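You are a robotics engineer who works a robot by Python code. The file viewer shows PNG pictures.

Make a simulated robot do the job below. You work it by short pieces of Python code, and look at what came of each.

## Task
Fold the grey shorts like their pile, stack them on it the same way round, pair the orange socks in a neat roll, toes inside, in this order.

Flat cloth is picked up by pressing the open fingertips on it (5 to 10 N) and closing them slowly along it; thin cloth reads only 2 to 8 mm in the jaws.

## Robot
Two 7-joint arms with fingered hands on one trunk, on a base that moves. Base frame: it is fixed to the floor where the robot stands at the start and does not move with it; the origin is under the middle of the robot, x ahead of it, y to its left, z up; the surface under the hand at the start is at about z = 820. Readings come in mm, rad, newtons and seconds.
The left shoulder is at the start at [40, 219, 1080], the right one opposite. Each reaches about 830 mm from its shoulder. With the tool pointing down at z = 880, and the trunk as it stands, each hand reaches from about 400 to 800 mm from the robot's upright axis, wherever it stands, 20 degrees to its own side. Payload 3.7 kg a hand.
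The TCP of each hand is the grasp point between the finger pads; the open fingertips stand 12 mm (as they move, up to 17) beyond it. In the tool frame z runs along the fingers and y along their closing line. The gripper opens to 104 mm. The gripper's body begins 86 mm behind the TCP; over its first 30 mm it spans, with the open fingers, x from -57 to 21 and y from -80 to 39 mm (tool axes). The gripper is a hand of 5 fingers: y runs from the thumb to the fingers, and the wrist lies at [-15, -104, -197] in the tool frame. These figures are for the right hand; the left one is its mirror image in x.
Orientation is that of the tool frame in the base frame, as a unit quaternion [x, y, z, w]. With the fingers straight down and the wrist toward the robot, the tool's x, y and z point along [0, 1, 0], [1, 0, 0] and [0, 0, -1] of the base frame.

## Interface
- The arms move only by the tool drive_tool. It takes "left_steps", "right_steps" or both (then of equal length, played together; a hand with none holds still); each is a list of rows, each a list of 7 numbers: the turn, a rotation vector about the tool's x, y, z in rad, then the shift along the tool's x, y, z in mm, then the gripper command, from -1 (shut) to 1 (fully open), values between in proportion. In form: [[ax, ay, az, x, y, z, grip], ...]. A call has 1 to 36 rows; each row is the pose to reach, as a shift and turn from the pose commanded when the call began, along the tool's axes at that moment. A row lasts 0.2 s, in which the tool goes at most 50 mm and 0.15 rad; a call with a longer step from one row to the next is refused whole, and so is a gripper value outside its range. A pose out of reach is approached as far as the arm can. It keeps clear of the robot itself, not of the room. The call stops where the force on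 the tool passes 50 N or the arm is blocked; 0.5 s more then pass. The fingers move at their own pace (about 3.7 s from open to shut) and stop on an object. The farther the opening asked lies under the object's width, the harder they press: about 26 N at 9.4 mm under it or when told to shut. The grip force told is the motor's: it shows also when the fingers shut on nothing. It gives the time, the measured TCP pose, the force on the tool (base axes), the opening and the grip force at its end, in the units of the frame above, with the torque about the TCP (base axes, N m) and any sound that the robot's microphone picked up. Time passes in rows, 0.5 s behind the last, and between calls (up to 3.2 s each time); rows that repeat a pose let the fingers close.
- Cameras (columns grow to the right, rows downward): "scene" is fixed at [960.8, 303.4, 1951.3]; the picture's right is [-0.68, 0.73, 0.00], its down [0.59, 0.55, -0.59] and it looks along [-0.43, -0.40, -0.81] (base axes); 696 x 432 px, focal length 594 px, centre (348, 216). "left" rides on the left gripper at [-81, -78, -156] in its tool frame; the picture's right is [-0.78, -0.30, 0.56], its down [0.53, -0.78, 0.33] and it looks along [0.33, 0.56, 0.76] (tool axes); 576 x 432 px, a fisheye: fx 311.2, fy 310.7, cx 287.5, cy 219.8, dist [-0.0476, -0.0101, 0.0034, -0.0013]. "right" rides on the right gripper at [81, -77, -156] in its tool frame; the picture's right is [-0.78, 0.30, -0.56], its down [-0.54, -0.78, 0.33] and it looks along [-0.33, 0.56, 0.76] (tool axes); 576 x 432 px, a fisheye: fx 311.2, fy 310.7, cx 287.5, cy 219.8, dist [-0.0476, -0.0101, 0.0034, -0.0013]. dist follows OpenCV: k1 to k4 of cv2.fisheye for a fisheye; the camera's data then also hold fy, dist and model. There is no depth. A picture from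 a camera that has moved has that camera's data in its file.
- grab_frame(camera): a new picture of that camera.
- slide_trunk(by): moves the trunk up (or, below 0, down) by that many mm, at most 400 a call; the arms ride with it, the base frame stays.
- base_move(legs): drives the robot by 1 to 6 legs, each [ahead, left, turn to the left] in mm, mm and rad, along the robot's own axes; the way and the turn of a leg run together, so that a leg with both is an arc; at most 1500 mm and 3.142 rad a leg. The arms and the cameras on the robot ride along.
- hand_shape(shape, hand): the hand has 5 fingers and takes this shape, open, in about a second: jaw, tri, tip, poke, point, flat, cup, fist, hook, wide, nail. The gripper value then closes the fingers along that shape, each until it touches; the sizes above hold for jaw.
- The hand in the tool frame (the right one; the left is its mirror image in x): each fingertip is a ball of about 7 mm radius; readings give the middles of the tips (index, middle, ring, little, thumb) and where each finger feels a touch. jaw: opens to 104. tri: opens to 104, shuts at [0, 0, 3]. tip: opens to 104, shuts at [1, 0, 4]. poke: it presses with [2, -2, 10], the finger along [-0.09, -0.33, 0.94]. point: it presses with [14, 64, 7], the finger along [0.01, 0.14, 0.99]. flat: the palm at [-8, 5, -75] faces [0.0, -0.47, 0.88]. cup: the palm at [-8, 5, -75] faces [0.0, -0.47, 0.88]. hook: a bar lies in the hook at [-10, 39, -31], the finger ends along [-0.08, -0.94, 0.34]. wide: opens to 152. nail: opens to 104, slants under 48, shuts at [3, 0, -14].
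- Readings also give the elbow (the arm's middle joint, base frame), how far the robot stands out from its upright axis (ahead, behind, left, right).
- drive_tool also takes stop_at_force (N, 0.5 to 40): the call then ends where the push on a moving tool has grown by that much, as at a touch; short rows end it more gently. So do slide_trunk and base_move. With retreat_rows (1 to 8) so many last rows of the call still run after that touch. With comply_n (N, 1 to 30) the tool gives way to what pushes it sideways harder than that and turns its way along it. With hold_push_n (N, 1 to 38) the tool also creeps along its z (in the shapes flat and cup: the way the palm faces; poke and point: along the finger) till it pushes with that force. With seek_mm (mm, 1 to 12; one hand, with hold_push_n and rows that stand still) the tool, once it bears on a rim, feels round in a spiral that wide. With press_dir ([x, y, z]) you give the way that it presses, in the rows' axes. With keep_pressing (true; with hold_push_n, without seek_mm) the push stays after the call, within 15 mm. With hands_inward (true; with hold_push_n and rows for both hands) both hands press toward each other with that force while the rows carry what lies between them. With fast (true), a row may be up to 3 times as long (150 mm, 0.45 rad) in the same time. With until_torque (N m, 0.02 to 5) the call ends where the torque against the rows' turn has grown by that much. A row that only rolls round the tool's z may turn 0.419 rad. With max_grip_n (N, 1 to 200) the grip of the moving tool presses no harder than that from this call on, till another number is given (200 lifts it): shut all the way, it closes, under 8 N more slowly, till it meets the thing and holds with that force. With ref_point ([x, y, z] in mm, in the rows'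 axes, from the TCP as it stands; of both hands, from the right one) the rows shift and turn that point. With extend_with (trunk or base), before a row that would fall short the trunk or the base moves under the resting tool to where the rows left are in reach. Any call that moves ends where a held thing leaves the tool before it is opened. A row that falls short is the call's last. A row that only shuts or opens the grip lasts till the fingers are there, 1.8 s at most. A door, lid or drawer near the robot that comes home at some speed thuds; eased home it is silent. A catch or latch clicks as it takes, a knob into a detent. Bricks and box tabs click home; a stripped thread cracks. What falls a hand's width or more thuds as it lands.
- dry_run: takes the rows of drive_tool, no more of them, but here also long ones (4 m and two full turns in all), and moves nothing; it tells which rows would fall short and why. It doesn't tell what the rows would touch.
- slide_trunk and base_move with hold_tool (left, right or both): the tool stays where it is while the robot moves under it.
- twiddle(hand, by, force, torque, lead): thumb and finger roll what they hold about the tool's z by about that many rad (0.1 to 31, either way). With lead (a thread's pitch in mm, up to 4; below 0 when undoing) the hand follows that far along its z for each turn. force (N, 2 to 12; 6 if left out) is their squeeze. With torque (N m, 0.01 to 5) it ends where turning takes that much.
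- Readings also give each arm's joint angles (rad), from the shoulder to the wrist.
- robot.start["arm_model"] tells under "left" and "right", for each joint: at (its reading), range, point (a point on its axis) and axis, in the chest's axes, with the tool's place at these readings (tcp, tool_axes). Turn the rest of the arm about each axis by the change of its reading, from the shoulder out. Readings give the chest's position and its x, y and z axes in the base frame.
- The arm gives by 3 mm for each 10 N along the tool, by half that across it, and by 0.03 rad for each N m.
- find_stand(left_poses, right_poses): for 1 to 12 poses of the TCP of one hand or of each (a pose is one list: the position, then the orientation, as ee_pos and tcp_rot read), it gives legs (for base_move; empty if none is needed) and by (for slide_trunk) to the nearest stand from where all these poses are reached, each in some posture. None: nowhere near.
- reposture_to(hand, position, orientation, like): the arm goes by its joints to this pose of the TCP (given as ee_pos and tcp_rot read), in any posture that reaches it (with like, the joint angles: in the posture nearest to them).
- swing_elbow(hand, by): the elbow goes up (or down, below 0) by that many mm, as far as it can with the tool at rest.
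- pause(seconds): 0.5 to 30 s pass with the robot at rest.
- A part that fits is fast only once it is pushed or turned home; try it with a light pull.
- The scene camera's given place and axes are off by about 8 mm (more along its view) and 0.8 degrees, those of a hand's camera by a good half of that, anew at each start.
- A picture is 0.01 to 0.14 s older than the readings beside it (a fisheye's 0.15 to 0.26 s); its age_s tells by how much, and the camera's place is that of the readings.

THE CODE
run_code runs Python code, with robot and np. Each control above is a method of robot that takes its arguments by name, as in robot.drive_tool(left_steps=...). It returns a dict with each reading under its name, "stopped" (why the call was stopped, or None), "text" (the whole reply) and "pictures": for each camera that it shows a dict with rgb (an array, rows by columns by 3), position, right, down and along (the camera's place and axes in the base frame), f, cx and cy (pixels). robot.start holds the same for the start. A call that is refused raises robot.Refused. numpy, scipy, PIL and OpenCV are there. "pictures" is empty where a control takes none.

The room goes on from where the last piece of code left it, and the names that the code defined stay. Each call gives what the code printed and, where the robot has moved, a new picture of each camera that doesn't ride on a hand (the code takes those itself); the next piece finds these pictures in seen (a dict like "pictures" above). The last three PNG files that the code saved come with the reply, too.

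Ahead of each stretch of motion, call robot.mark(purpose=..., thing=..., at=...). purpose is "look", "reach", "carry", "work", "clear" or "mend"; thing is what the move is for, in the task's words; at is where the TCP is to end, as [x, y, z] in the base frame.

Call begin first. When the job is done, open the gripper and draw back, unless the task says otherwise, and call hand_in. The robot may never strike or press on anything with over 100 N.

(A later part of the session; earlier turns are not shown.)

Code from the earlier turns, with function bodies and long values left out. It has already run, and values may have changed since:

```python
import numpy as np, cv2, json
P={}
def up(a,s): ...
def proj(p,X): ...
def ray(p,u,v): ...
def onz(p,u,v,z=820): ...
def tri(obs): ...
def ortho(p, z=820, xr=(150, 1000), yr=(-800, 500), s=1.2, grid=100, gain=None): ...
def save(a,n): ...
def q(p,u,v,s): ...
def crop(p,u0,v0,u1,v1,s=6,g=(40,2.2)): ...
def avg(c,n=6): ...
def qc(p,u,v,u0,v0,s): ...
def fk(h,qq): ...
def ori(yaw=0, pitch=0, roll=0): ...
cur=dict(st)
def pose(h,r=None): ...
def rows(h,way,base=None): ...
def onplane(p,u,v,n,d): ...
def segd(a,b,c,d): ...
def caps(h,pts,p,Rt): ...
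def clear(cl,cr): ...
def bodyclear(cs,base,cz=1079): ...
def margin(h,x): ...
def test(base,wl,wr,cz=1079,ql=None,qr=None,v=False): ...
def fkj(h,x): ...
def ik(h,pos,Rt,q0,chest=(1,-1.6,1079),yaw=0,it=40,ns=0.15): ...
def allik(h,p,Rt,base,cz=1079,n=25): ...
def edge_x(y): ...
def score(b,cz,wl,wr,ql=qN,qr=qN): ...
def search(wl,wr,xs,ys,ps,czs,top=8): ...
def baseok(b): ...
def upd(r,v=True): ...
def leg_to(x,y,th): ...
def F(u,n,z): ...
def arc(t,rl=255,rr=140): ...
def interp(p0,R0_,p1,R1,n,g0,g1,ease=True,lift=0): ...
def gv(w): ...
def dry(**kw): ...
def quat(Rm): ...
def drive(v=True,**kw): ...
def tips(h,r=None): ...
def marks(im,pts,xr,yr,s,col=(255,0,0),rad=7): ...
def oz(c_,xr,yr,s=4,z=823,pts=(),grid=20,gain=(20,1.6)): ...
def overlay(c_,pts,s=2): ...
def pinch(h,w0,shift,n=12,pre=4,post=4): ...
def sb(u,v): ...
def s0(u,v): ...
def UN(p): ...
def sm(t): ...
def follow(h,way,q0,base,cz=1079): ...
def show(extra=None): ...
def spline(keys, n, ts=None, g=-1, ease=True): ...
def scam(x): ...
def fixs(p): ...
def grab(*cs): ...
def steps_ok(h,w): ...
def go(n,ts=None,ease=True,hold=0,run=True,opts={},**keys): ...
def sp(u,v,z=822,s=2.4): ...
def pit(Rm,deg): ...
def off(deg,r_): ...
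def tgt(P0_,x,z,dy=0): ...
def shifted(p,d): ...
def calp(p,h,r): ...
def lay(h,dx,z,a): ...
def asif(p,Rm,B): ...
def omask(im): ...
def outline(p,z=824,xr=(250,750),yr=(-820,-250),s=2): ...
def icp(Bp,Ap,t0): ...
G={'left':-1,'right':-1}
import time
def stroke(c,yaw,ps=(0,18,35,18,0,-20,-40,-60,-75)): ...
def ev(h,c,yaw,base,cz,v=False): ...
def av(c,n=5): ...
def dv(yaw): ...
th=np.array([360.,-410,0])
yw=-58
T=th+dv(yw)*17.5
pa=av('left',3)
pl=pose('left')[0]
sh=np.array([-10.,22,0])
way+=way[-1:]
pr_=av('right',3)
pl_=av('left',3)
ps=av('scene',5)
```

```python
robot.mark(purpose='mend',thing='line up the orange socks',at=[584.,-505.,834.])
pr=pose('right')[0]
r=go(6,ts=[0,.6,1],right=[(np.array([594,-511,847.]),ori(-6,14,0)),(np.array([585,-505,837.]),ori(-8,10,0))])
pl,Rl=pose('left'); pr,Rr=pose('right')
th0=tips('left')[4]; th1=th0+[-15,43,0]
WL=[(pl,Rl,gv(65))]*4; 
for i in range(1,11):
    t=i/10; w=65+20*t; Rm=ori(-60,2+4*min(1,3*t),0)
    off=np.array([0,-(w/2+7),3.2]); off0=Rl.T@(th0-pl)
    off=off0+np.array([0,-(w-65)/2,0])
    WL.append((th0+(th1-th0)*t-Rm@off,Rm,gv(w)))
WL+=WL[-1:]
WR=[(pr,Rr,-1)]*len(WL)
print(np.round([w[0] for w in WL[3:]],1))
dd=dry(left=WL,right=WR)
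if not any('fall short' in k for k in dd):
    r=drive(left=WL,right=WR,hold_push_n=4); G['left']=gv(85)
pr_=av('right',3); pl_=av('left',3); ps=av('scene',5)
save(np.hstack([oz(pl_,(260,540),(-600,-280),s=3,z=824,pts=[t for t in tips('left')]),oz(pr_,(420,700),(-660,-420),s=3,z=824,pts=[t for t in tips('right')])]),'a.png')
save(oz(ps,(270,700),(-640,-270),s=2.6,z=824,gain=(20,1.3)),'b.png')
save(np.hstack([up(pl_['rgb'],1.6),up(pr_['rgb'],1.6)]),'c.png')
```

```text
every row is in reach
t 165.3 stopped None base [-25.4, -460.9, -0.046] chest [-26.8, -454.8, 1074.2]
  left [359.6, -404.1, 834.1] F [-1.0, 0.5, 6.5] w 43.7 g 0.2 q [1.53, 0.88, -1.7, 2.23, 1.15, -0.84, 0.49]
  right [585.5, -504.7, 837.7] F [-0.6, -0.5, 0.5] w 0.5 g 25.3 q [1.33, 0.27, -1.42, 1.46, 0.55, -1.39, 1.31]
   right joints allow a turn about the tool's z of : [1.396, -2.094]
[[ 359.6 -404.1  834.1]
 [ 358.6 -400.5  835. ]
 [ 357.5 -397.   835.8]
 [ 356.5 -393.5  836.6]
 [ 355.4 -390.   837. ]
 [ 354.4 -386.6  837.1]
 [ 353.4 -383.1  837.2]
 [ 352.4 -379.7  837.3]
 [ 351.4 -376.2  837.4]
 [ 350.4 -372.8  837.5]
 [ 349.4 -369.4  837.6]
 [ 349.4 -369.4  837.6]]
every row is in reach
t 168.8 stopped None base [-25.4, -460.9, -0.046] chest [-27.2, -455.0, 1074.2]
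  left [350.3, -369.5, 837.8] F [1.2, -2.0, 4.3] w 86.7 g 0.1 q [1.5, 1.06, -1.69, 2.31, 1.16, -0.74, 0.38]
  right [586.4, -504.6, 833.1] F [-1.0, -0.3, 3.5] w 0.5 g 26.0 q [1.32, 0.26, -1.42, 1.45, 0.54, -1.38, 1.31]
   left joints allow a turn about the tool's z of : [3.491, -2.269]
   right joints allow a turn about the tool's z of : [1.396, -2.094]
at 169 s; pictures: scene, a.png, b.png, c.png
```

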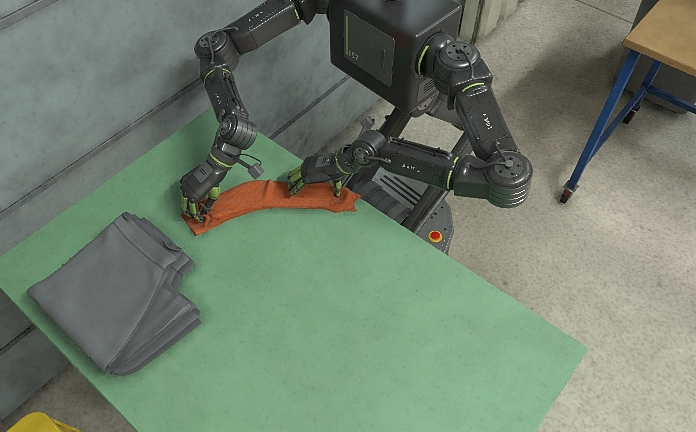

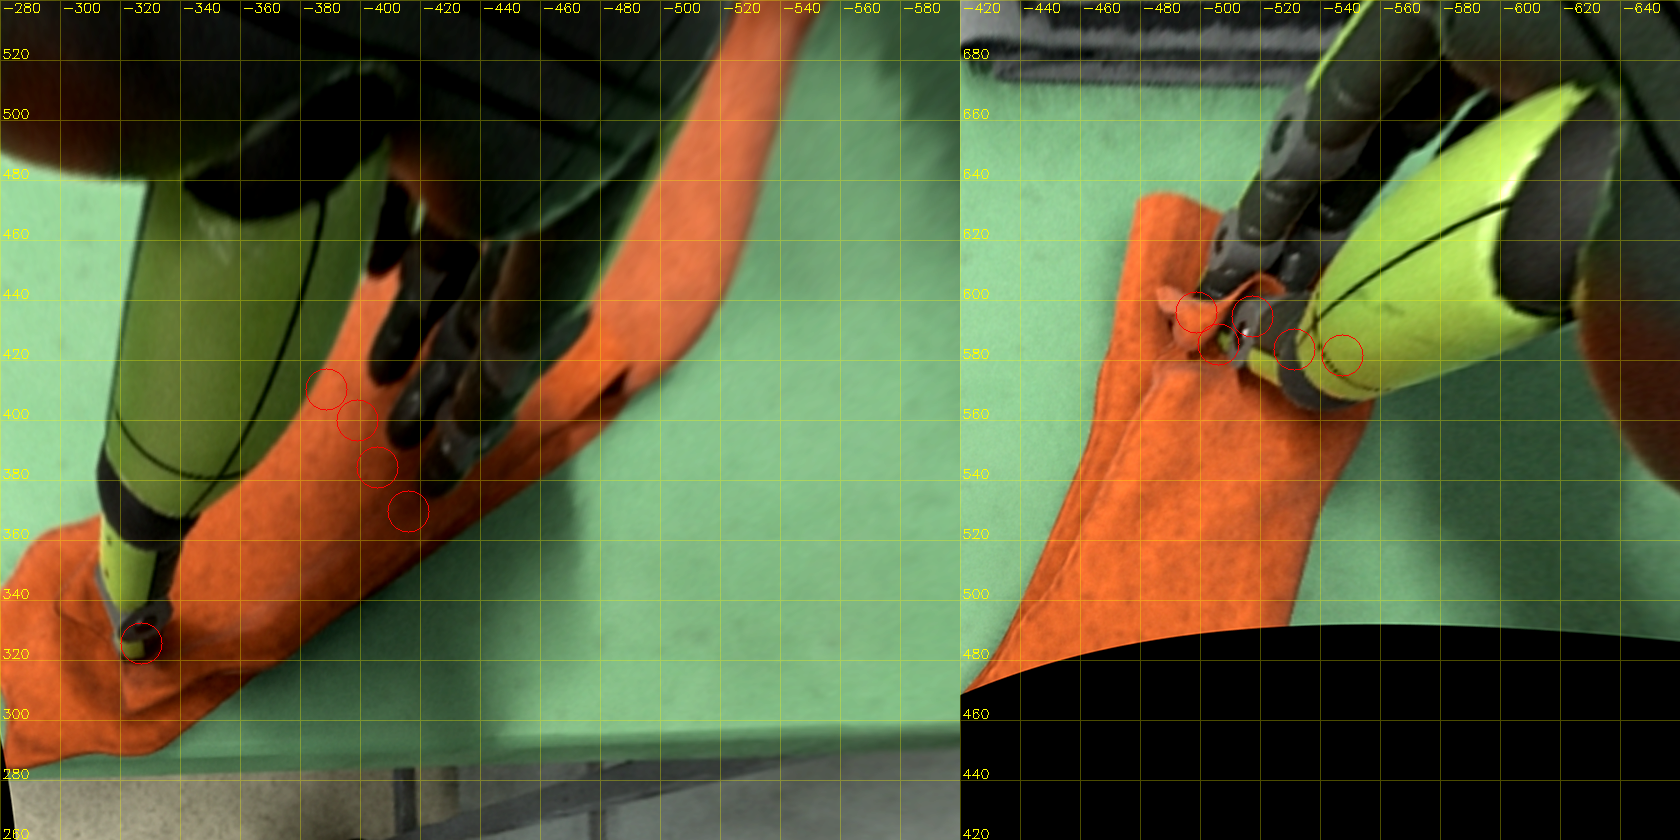

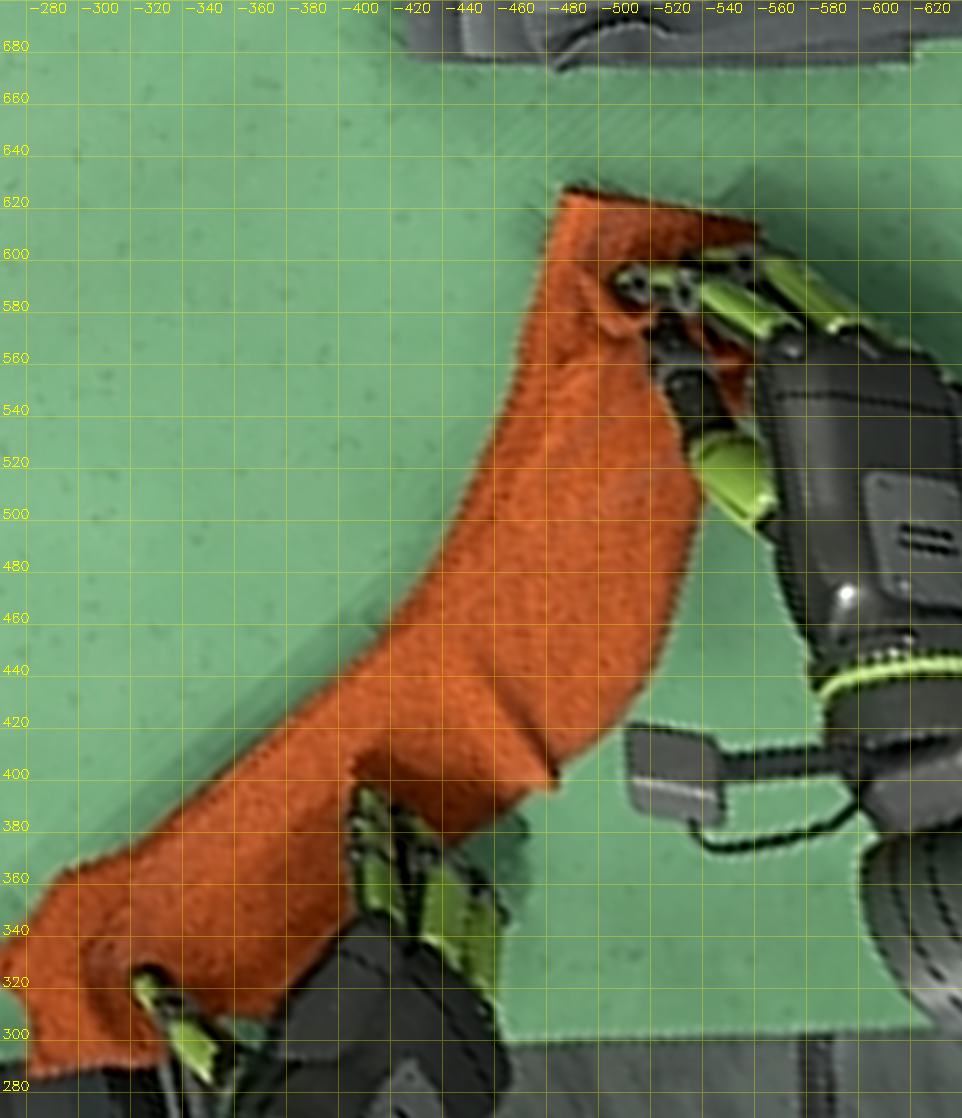

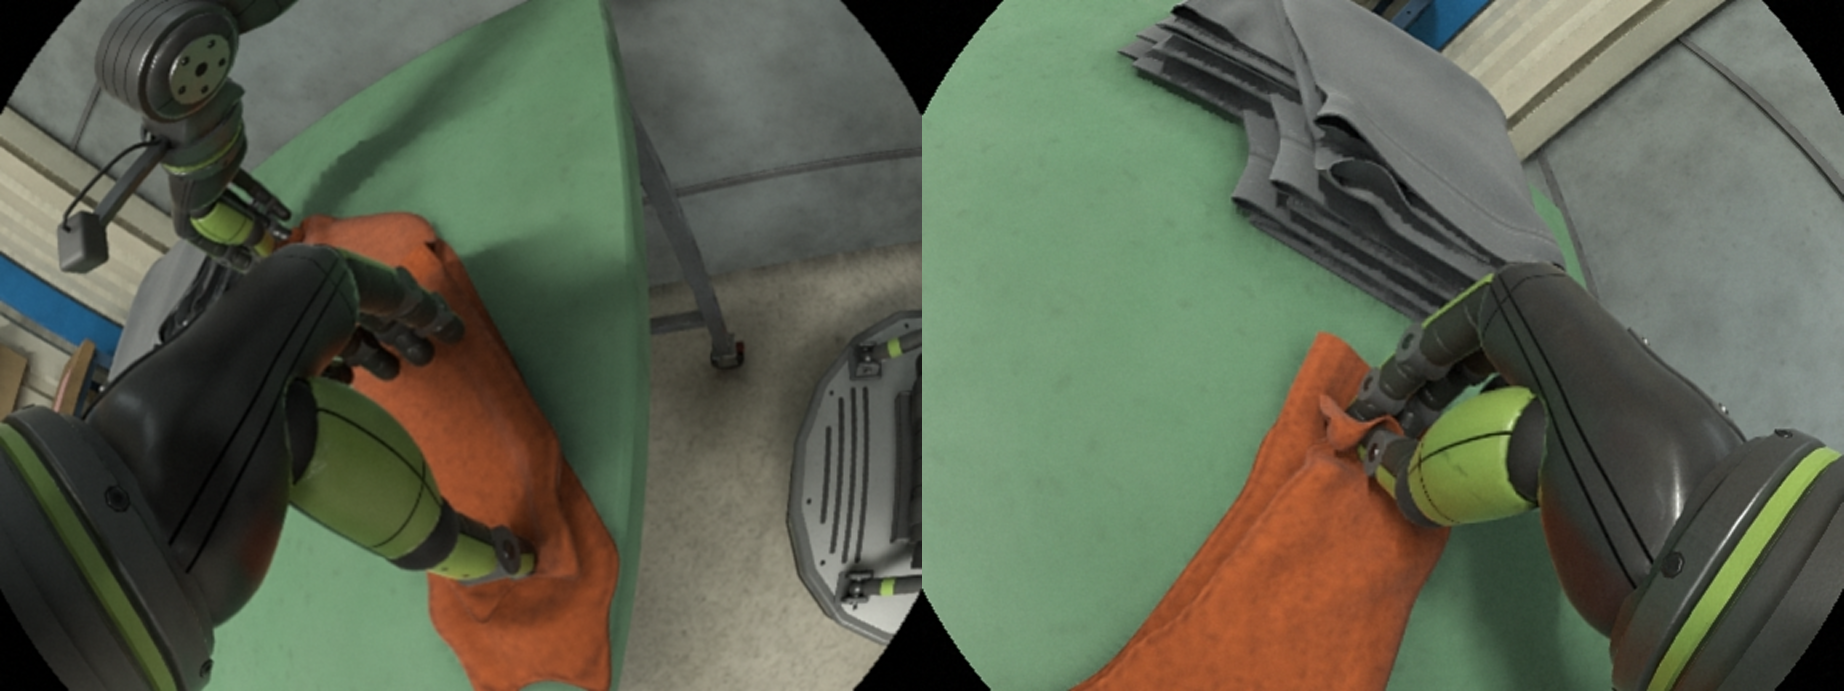

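```python
pl,Rl=pose('left')
robot.mark(purpose='mend',thing='line up the orange socks',at=(pl+[-5,14,2]).tolist())
WL=[(pl,Rl,gv(85))]*7+[(pl+np.array([-5,14,0])*i/6,Rl,gv(85)) for i in range(1,7)]
WL+=WL[-1:]*2
r=drive(left=WL,hold_push_n=1)
def views(lr=((260,540),(-560,-240)),rr=((420,700),(-640,-400)),sr=((260,680),(-620,-230)),z=824):
    global pr_,pl_,ps
    pr_=av('right',3); pl_=av('left',3); ps=av('scene',5)
    save(np.hstack([oz(pl_,*lr,s=3,z=z,pts=[t for t in tips('left')]),oz(pr_,*rr,s=3,z=z,pts=[t for t in tips('right')])]),'a.png')
    save(oz(ps,*sr,s=2.6,z=z,gain=(20,1.3)),'b.png')
    save(np.hstack([up(pl_['rgb'],1.6),up(pr_['rgb'],1.6)]),'c.png')
views()
```

```text
t 172.2 stopped None base [-25.4, -460.9, -0.046] chest [-27.0, -454.7, 1074.2]
  left [344.4, -354.7, 837.1] F [0.5, -0.8, 0.9] w 86.9 g 0.0 q [1.5, 1.12, -1.7, 2.34, 1.18, -0.73, 0.33]
  right [586.6, -504.5, 833.0] F [-0.9, -0.5, 3.7] w 0.5 g 25.9 q [1.32, 0.26, -1.42, 1.45, 0.54, -1.38, 1.31]
   left_mean force : [0.31, -0.86, 1.7]
   right_mean force : [-0.81, -0.4, 3.52]
   left joints allow a turn about the tool's z of : [3.491, -2.269]
at 172 s; pictures: scene, a.png, b.png, c.png
```

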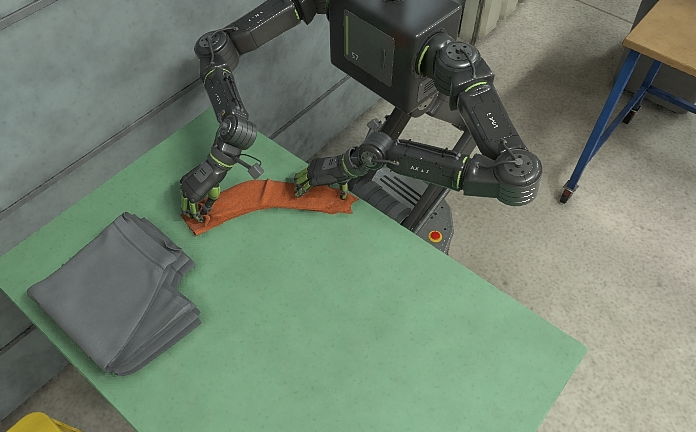

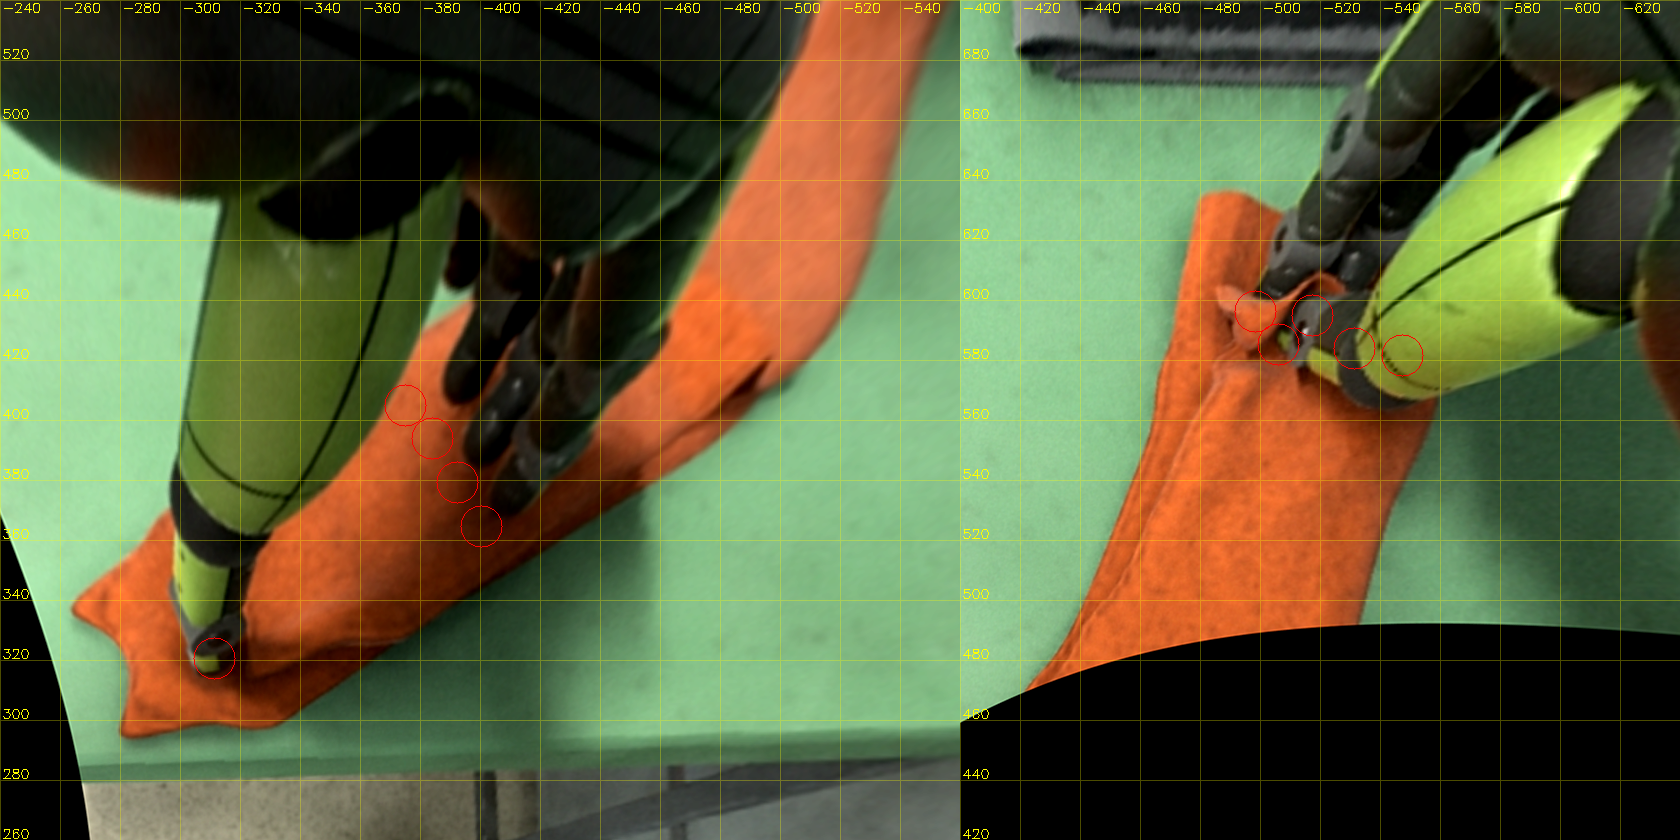

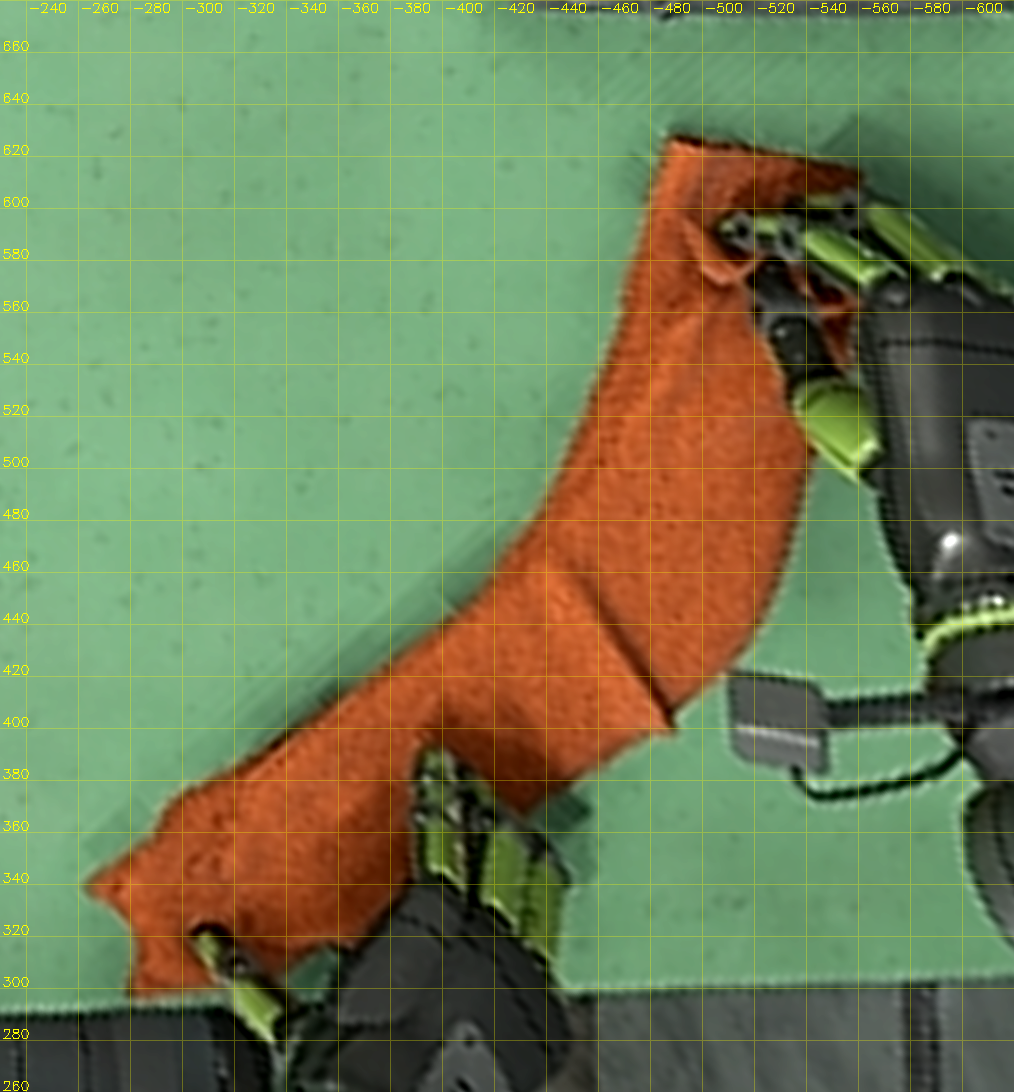

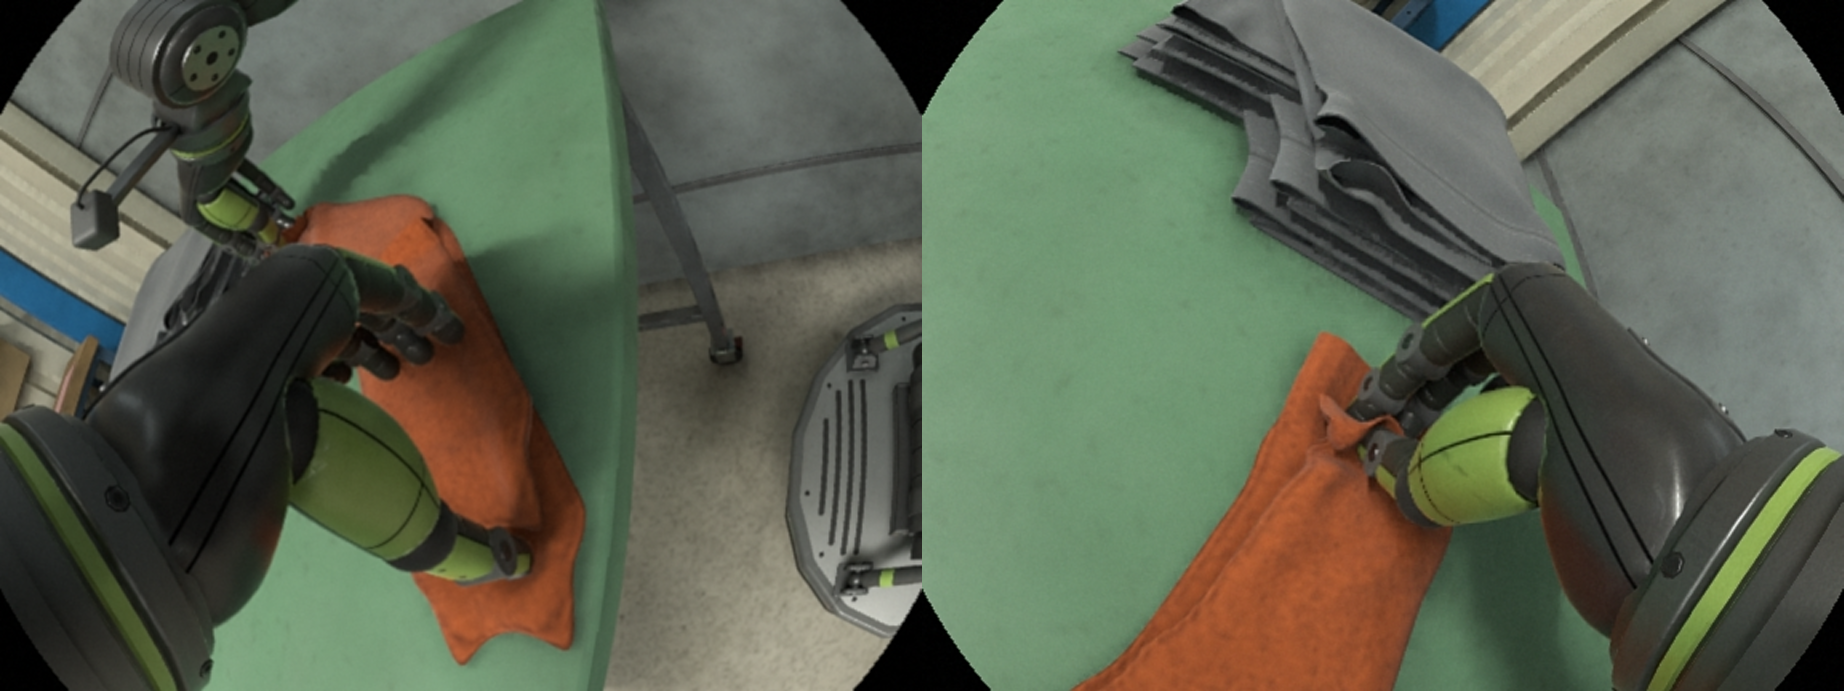

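```python
qL=np.array(cur['left_joint angles']); qR=np.array(cur['right_joint angles'])
res=[]
t0=time.time()
for bx in(-25,-80,-140,-200):
    for by in(-460,-380,-300):
        for th in(-0.5,-0.25,0,0.25):
            for cz in(1075,1150):
                o=[]
                for c,yaw in(((335,-300),-53),((385,-370),-45),((400,-390),-20)):
                    err,mg,bc=ev('left',c,yaw,(bx,by,th),cz); o.append((max(err[:8]),err[8],min(mg[:8]),bc))
                o=np.array(o)
                res.append((round(o[:,0].max(),1),round(o[:,1].max(),1),round(o[:,2].min(),2),round(o[:,3].min()),bx,by,th,cz))
res.sort(key=lambda r_:(r_[0]>3,-r_[2],r_[0]))
for r_ in res[:14]: print([float(x) for x in r_])
print([ [float(x) for x in r_] for r_ in res if r_[4]==-25 and r_[5]==-460])
print(time.time()-t0)
```

```text
[0.0, 80.1, 0.25, 174.0, -140.0, -460.0, -0.5, 1150.0]
[0.0, 73.5, 0.23, 139.0, -80.0, -460.0, -0.25, 1150.0]
[0.0, 170.9, 0.23, 162.0, -140.0, -380.0, -0.5, 1150.0]
[0.0, 79.9, 0.21, 114.0, -25.0, -460.0, 0.0, 1150.0]
[0.0, 165.9, 0.18, 133.0, -80.0, -380.0, -0.25, 1150.0]
[0.0, 62.1, 0.13, 114.0, -25.0, -380.0, 0.0, 1150.0]
[0.0, 41.8, 0.12, 156.0, -140.0, -380.0, -0.5, 1075.0]
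[0.0, 13.3, 0.08, 169.0, -140.0, -460.0, -0.5, 1075.0]
[0.0, 48.5, 0.07, 86.0, -25.0, -380.0, 0.0, 1075.0]
[0.0, 0.0, 0.07, 115.0, -80.0, -460.0, -0.5, 1150.0]
[0.0, 41.9, 0.07, 114.0, -80.0, -380.0, -0.25, 1075.0]
[0.4, 13.4, 0.07, 97.0, -25.0, -460.0, 0.0, 1075.0]
[0.0, 73.0, 0.06, 94.0, -25.0, -300.0, -0.25, 1150.0]
[0.0, 9.2, 0.06, 124.0, -80.0, -460.0, -0.25, 1075.0]
[[0.0, 79.9, 0.21, 114.0, -25.0, -460.0, 0.0, 1150.0], [0.4, 13.4, 0.07, 97.0, -25.0, -460.0, 0.0, 1075.0], [15.8, 80.9, 0.02, 126.0, -25.0, -460.0, 0.25, 1075.0], [23.2, 99.5, 0.02, 138.0, -25.0, -460.0, 0.25, 1150.0], [29.2, 0.0, 0.02, 63.0, -25.0, -460.0, -0.5, 1150.0], [37.1, 0.0, 0.02, 91.0, -25.0, -460.0, -0.25, 1075.0], [87.1, 0.0, 0.02, 84.0, -25.0, -460.0, -0.5, 1075.0], [159.2, 116.9, 0.02, 91.0, -25.0, -460.0, -0.25, 1150.0]]
21.068297386169434
at 172 s; pictures: none, as the robot has not moved
```

```python
pr=pose('right')[0]; pl=pose('left')[0]
d8=dv(-10)
TG=np.array([326,-287,0])+28*dv(-53); TG[2]=846
KR=[(pr+d8*8+[0,0,3],ori(-8,14,0),gv(16)),(pr+d8*17+[0,0,9],ori(-8,20,0),gv(32)),(pr+d8*42+[0,0,12],ori(-8,22,0),gv(32)),(pr+d8*46+[0,-8,60],ori(-8,20,0),gv(32)),(np.array([570,-620,960.]),ori(-4,15,0),gv(36)),(np.array([470,-720,980.]),ori(0,10,0),gv(40))]
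KL=[(pl+[0,0,1],ori(-60,6,0),gv(85)),(pl+[0,0,1],ori(-60,6,0),gv(85)),(pl+[0,1,5],ori(-60,6,0),gv(85)),(pl+[0,12,18],ori(-58,5,0),gv(66)),(TG+[0,-10,10],ori(-55,4,0),gv(42)),(TG,ori(-53,4,0),gv(32))]
ts=[0,.12,.24,.4,.55,.8,1]
res,A_,B_=test((-25.4,-460.9,-0.046),KL,KR,cz=1075,v=True)
robot.mark(purpose='clear',thing='orange sock cuff',at=[470.,-720.,980.])
r=go(22,ts=ts,ease=False,left=KL,right=KR,run=False)
```

```text
[  0.     0.     0.16   0.64  80.99 127.25] [ 1.49  1.15 -1.7   2.36  1.18 -0.73  0.33] [ 1.31  0.27 -1.45  1.48  0.45 -1.37  1.37] [ 189.   32. 1061.] [ 307. -759.  999.]
[  0.     0.     0.16   0.65  75.12 127.25] [ 1.49  1.15 -1.7   2.36  1.18 -0.73  0.33] [ 1.3   0.28 -1.48  1.51  0.34 -1.35  1.43] [ 189.   32. 1061.] [ 305. -762.  997.]
[  0.     0.     0.15   0.66  91.72 127.32] [ 1.5   1.15 -1.7   2.36  1.2  -0.73  0.32] [ 1.31  0.26 -1.48  1.42  0.31 -1.28  1.41] [ 188.   33. 1062.] [ 308. -755.  999.]
[  0.     0.     0.14   0.68 120.67 127.8 ] [ 1.54  1.18 -1.68  2.37  1.25 -0.78  0.33] [ 1.4   0.28 -1.42  1.43  0.44 -1.32  1.32] [ 180.   38. 1069.] [ 312. -762. 1026.]
[  0.     0.     0.12   0.62 210.36 128.51] [ 1.55  1.26 -1.68  2.39  1.27 -0.8   0.31] [ 1.49  0.64 -1.3   1.78  0.73 -1.39  1.13] [ 158.   48. 1071.] [ 265. -867. 1059.]
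[  0.     0.     0.12   0.41 314.46 129.04] [ 1.53  1.29 -1.7   2.4   1.22 -0.78  0.33] [ 1.49  1.08 -1.19  2.1   1.03 -1.37  0.96] [ 149.   52. 1068.] [ 162. -958. 1071.]
every row is in reach
NOT RUN 22
at 172 s; pictures: scene
```

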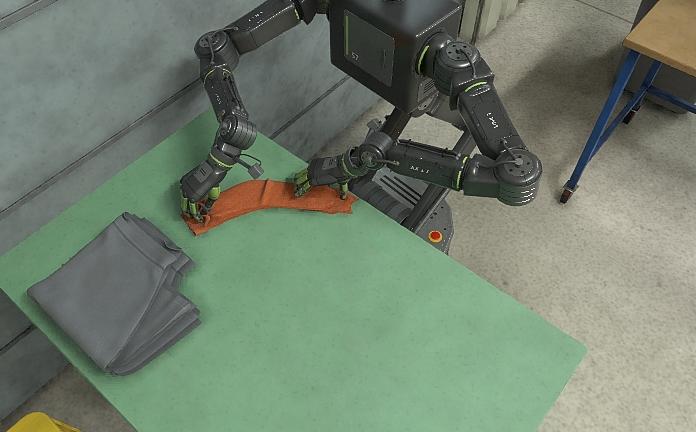

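```python
KR=KR[:4]+[(np.array([650,-590,955.]),ori(-4,15,0),gv(36)),(np.array([690,-670,975.]),ori(0,10,0),gv(40))]
res,A_,B_=test((-25.4,-460.9,-0.046),KL,KR,cz=1075,v=True)
if min(b_[3][3][1] for b_ in B_)>-872:
    robot.mark(purpose='clear',thing='orange sock cuff',at=[690.,-670.,975.])
    r=go(21,ts=[0,.12,.24,.42,.58,.82,1],ease=False,left=KL,right=KR)
    print(cur['right_elbow'])
    views(rr=((420,700),(-640,-400)))
```

```text
[  0.     0.     0.16   0.64  80.99 127.25] [ 1.49  1.15 -1.7   2.36  1.18 -0.73  0.33] [ 1.31  0.27 -1.45  1.48  0.45 -1.37  1.37] [ 189.   32. 1061.] [ 307. -759.  999.]
[  0.     0.     0.16   0.65  75.12 127.25] [ 1.49  1.15 -1.7   2.36  1.18 -0.73  0.33] [ 1.3   0.28 -1.48  1.51  0.34 -1.35  1.43] [ 189.   32. 1061.] [ 305. -762.  997.]
[  0.     0.     0.15   0.66  91.72 127.32] [ 1.5   1.15 -1.7   2.36  1.2  -0.73  0.32] [ 1.31  0.26 -1.48  1.42  0.31 -1.28  1.41] [ 188.   33. 1062.] [ 308. -755.  999.]
[  0.     0.     0.14   0.68 120.67 127.8 ] [ 1.54  1.18 -1.68  2.37  1.25 -0.78  0.33] [ 1.4   0.28 -1.42  1.43  0.44 -1.32  1.32] [ 180.   38. 1069.] [ 312. -762. 1026.]
[  0.     0.     0.12   0.77 225.15 128.51] [ 1.55  1.26 -1.68  2.39  1.27 -0.8   0.31] [ 1.51  0.42 -1.33  1.37  0.72 -1.24  1.01] [ 158.   48. 1071.] [ 301. -805. 1063.]
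[  0.     0.     0.12   0.85 318.3  129.04] [ 1.53  1.29 -1.7   2.4   1.22 -0.78  0.33] [ 1.57  0.44 -1.28  1.04  1.   -1.11  0.58] [ 149.   52. 1068.] [ 298. -812. 1082.]
every row is in reach
t 176.9 stopped None base [-25.4, -460.9, -0.046] chest [-26.3, -455.1, 1074.7]
  left [343.0, -309.7, 845.8] F [0.0, 0.0, -0.1] w 32.4 g 0.1 q [1.52, 1.27, -1.68, 2.37, 1.24, -0.78, 0.32]
  right [690.6, -671.3, 972.4] F [0.0, -0.4, -0.2] w 37.8 g 0.2 q [1.55, 0.43, -1.24, 1.0, 0.98, -1.11, 0.55]
   left joints allow a turn about the tool's z of : [3.665, -0.349]
   right joints allow a turn about the tool's z of : [1.047, -0.873]
[292.0, -805.1, 1077.1]
at 177 s; pictures: scene, a.png, b.png, c.png
```

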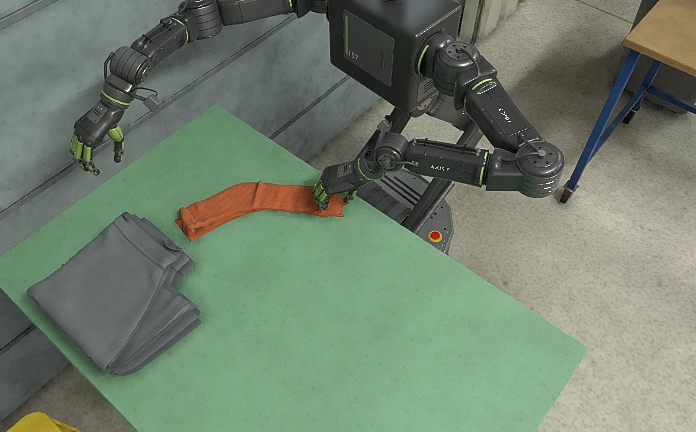

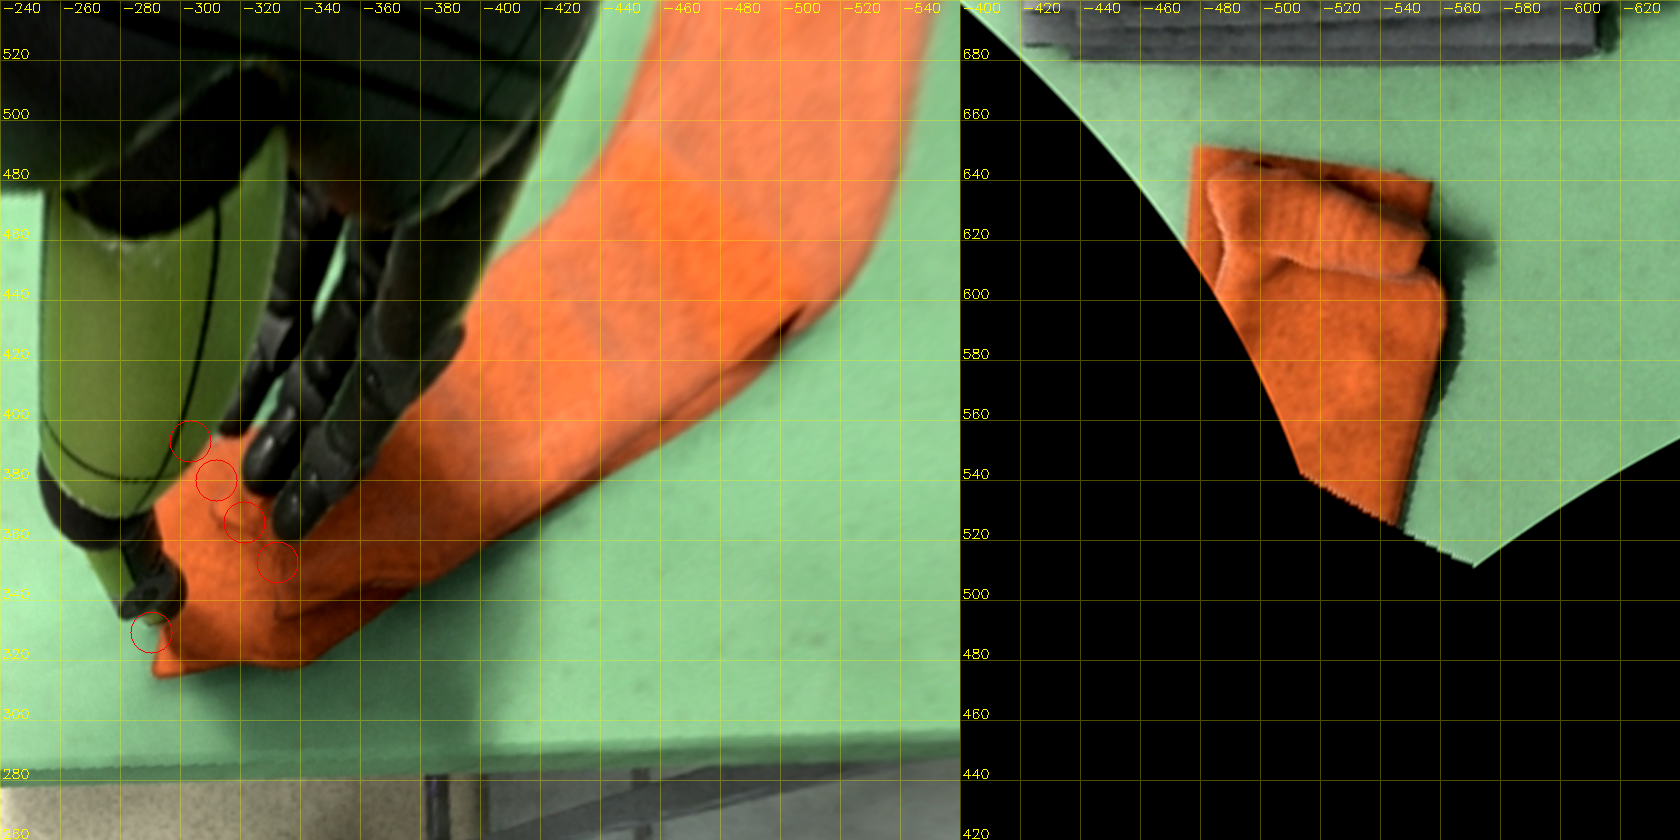

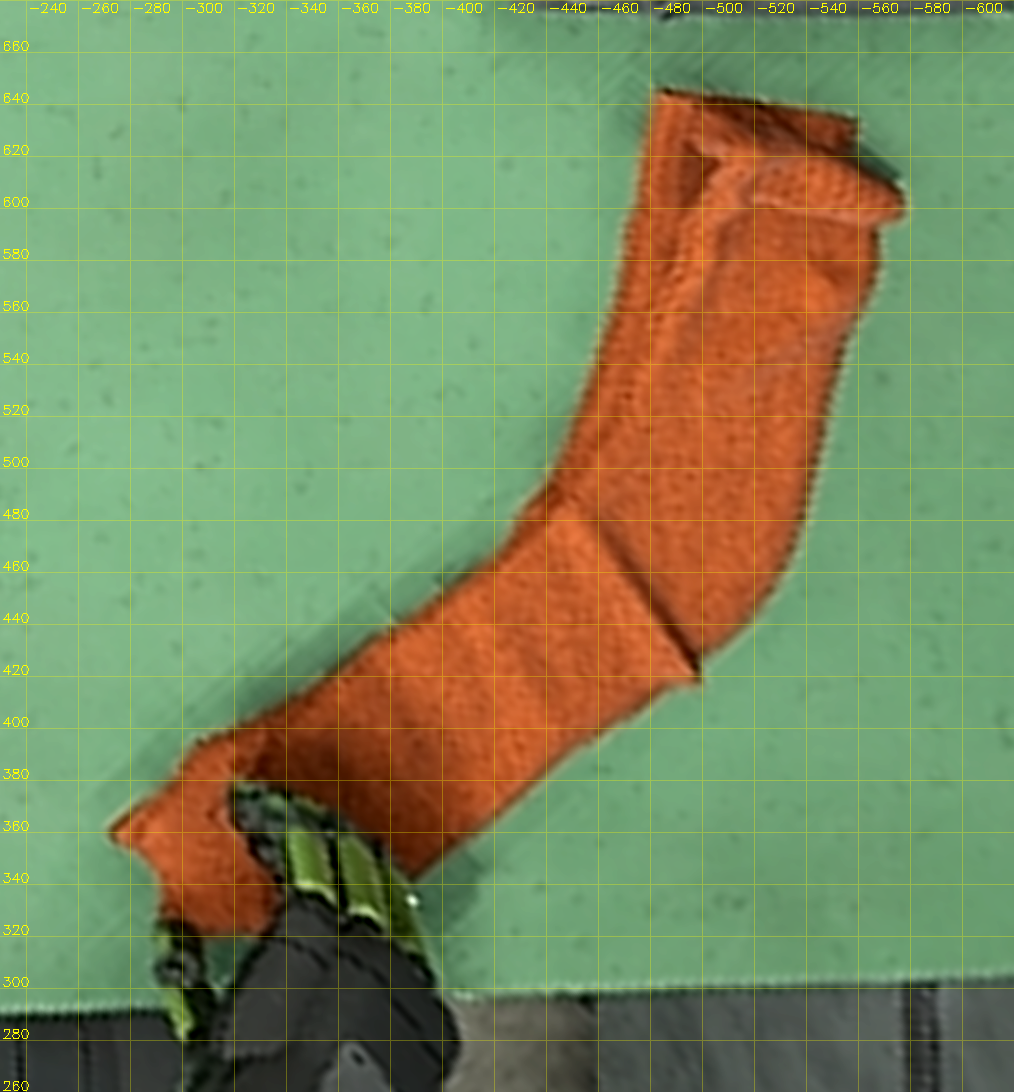

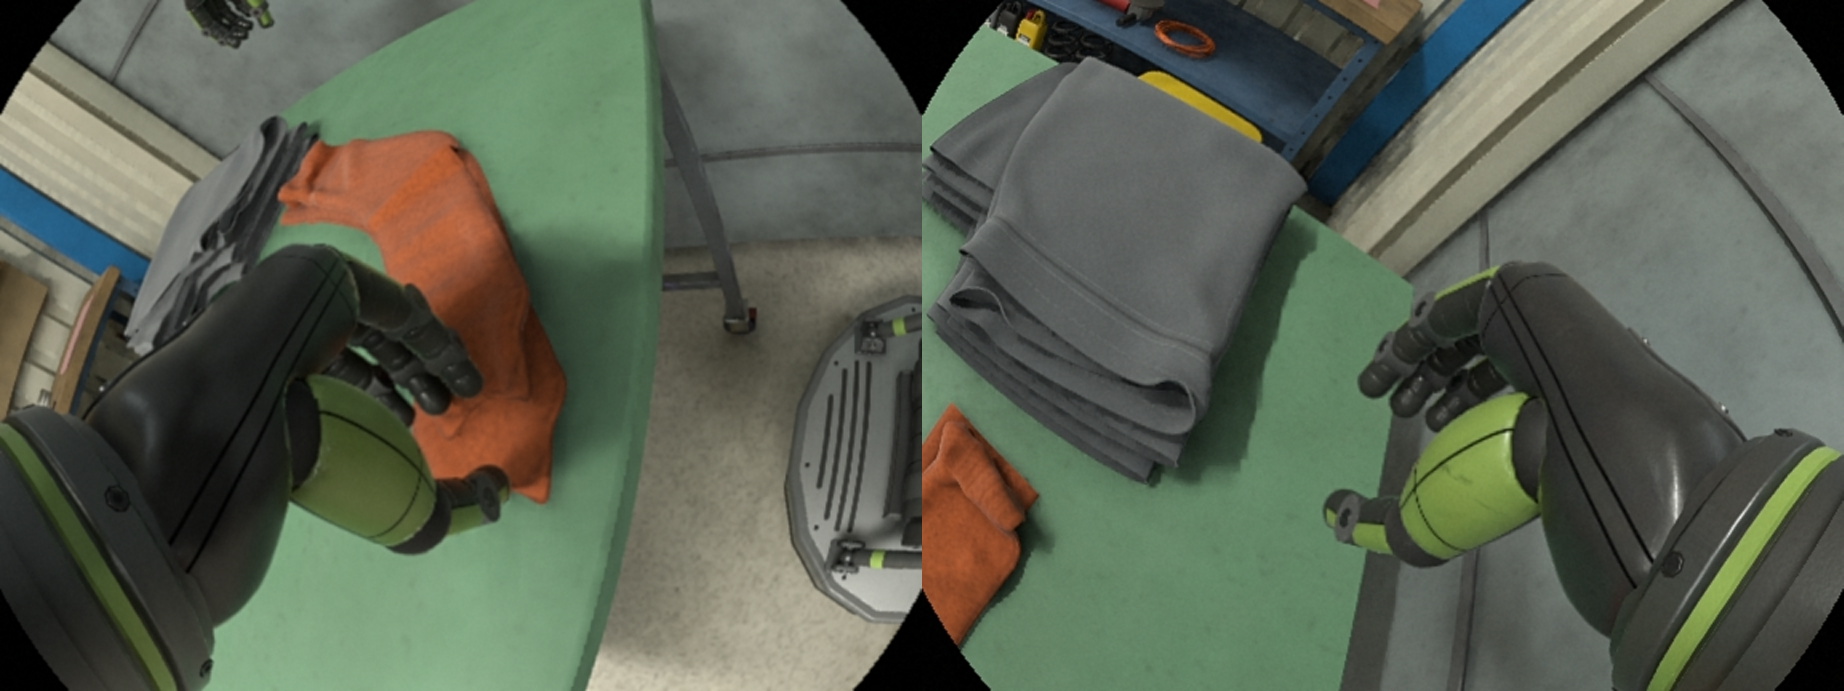

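```python
save(crop(pr_,0,240,100,380,8,g=(10,1.6)),'a.png')
save(crop(ps,165,165,360,250,8,g=(15,1.4)),'b.png')
save(crop(pl_,160,60,380,330,4,g=(10,1.4)),'c.png')
```

```text
at 177 s; pictures: a.png, b.png, c.png
```

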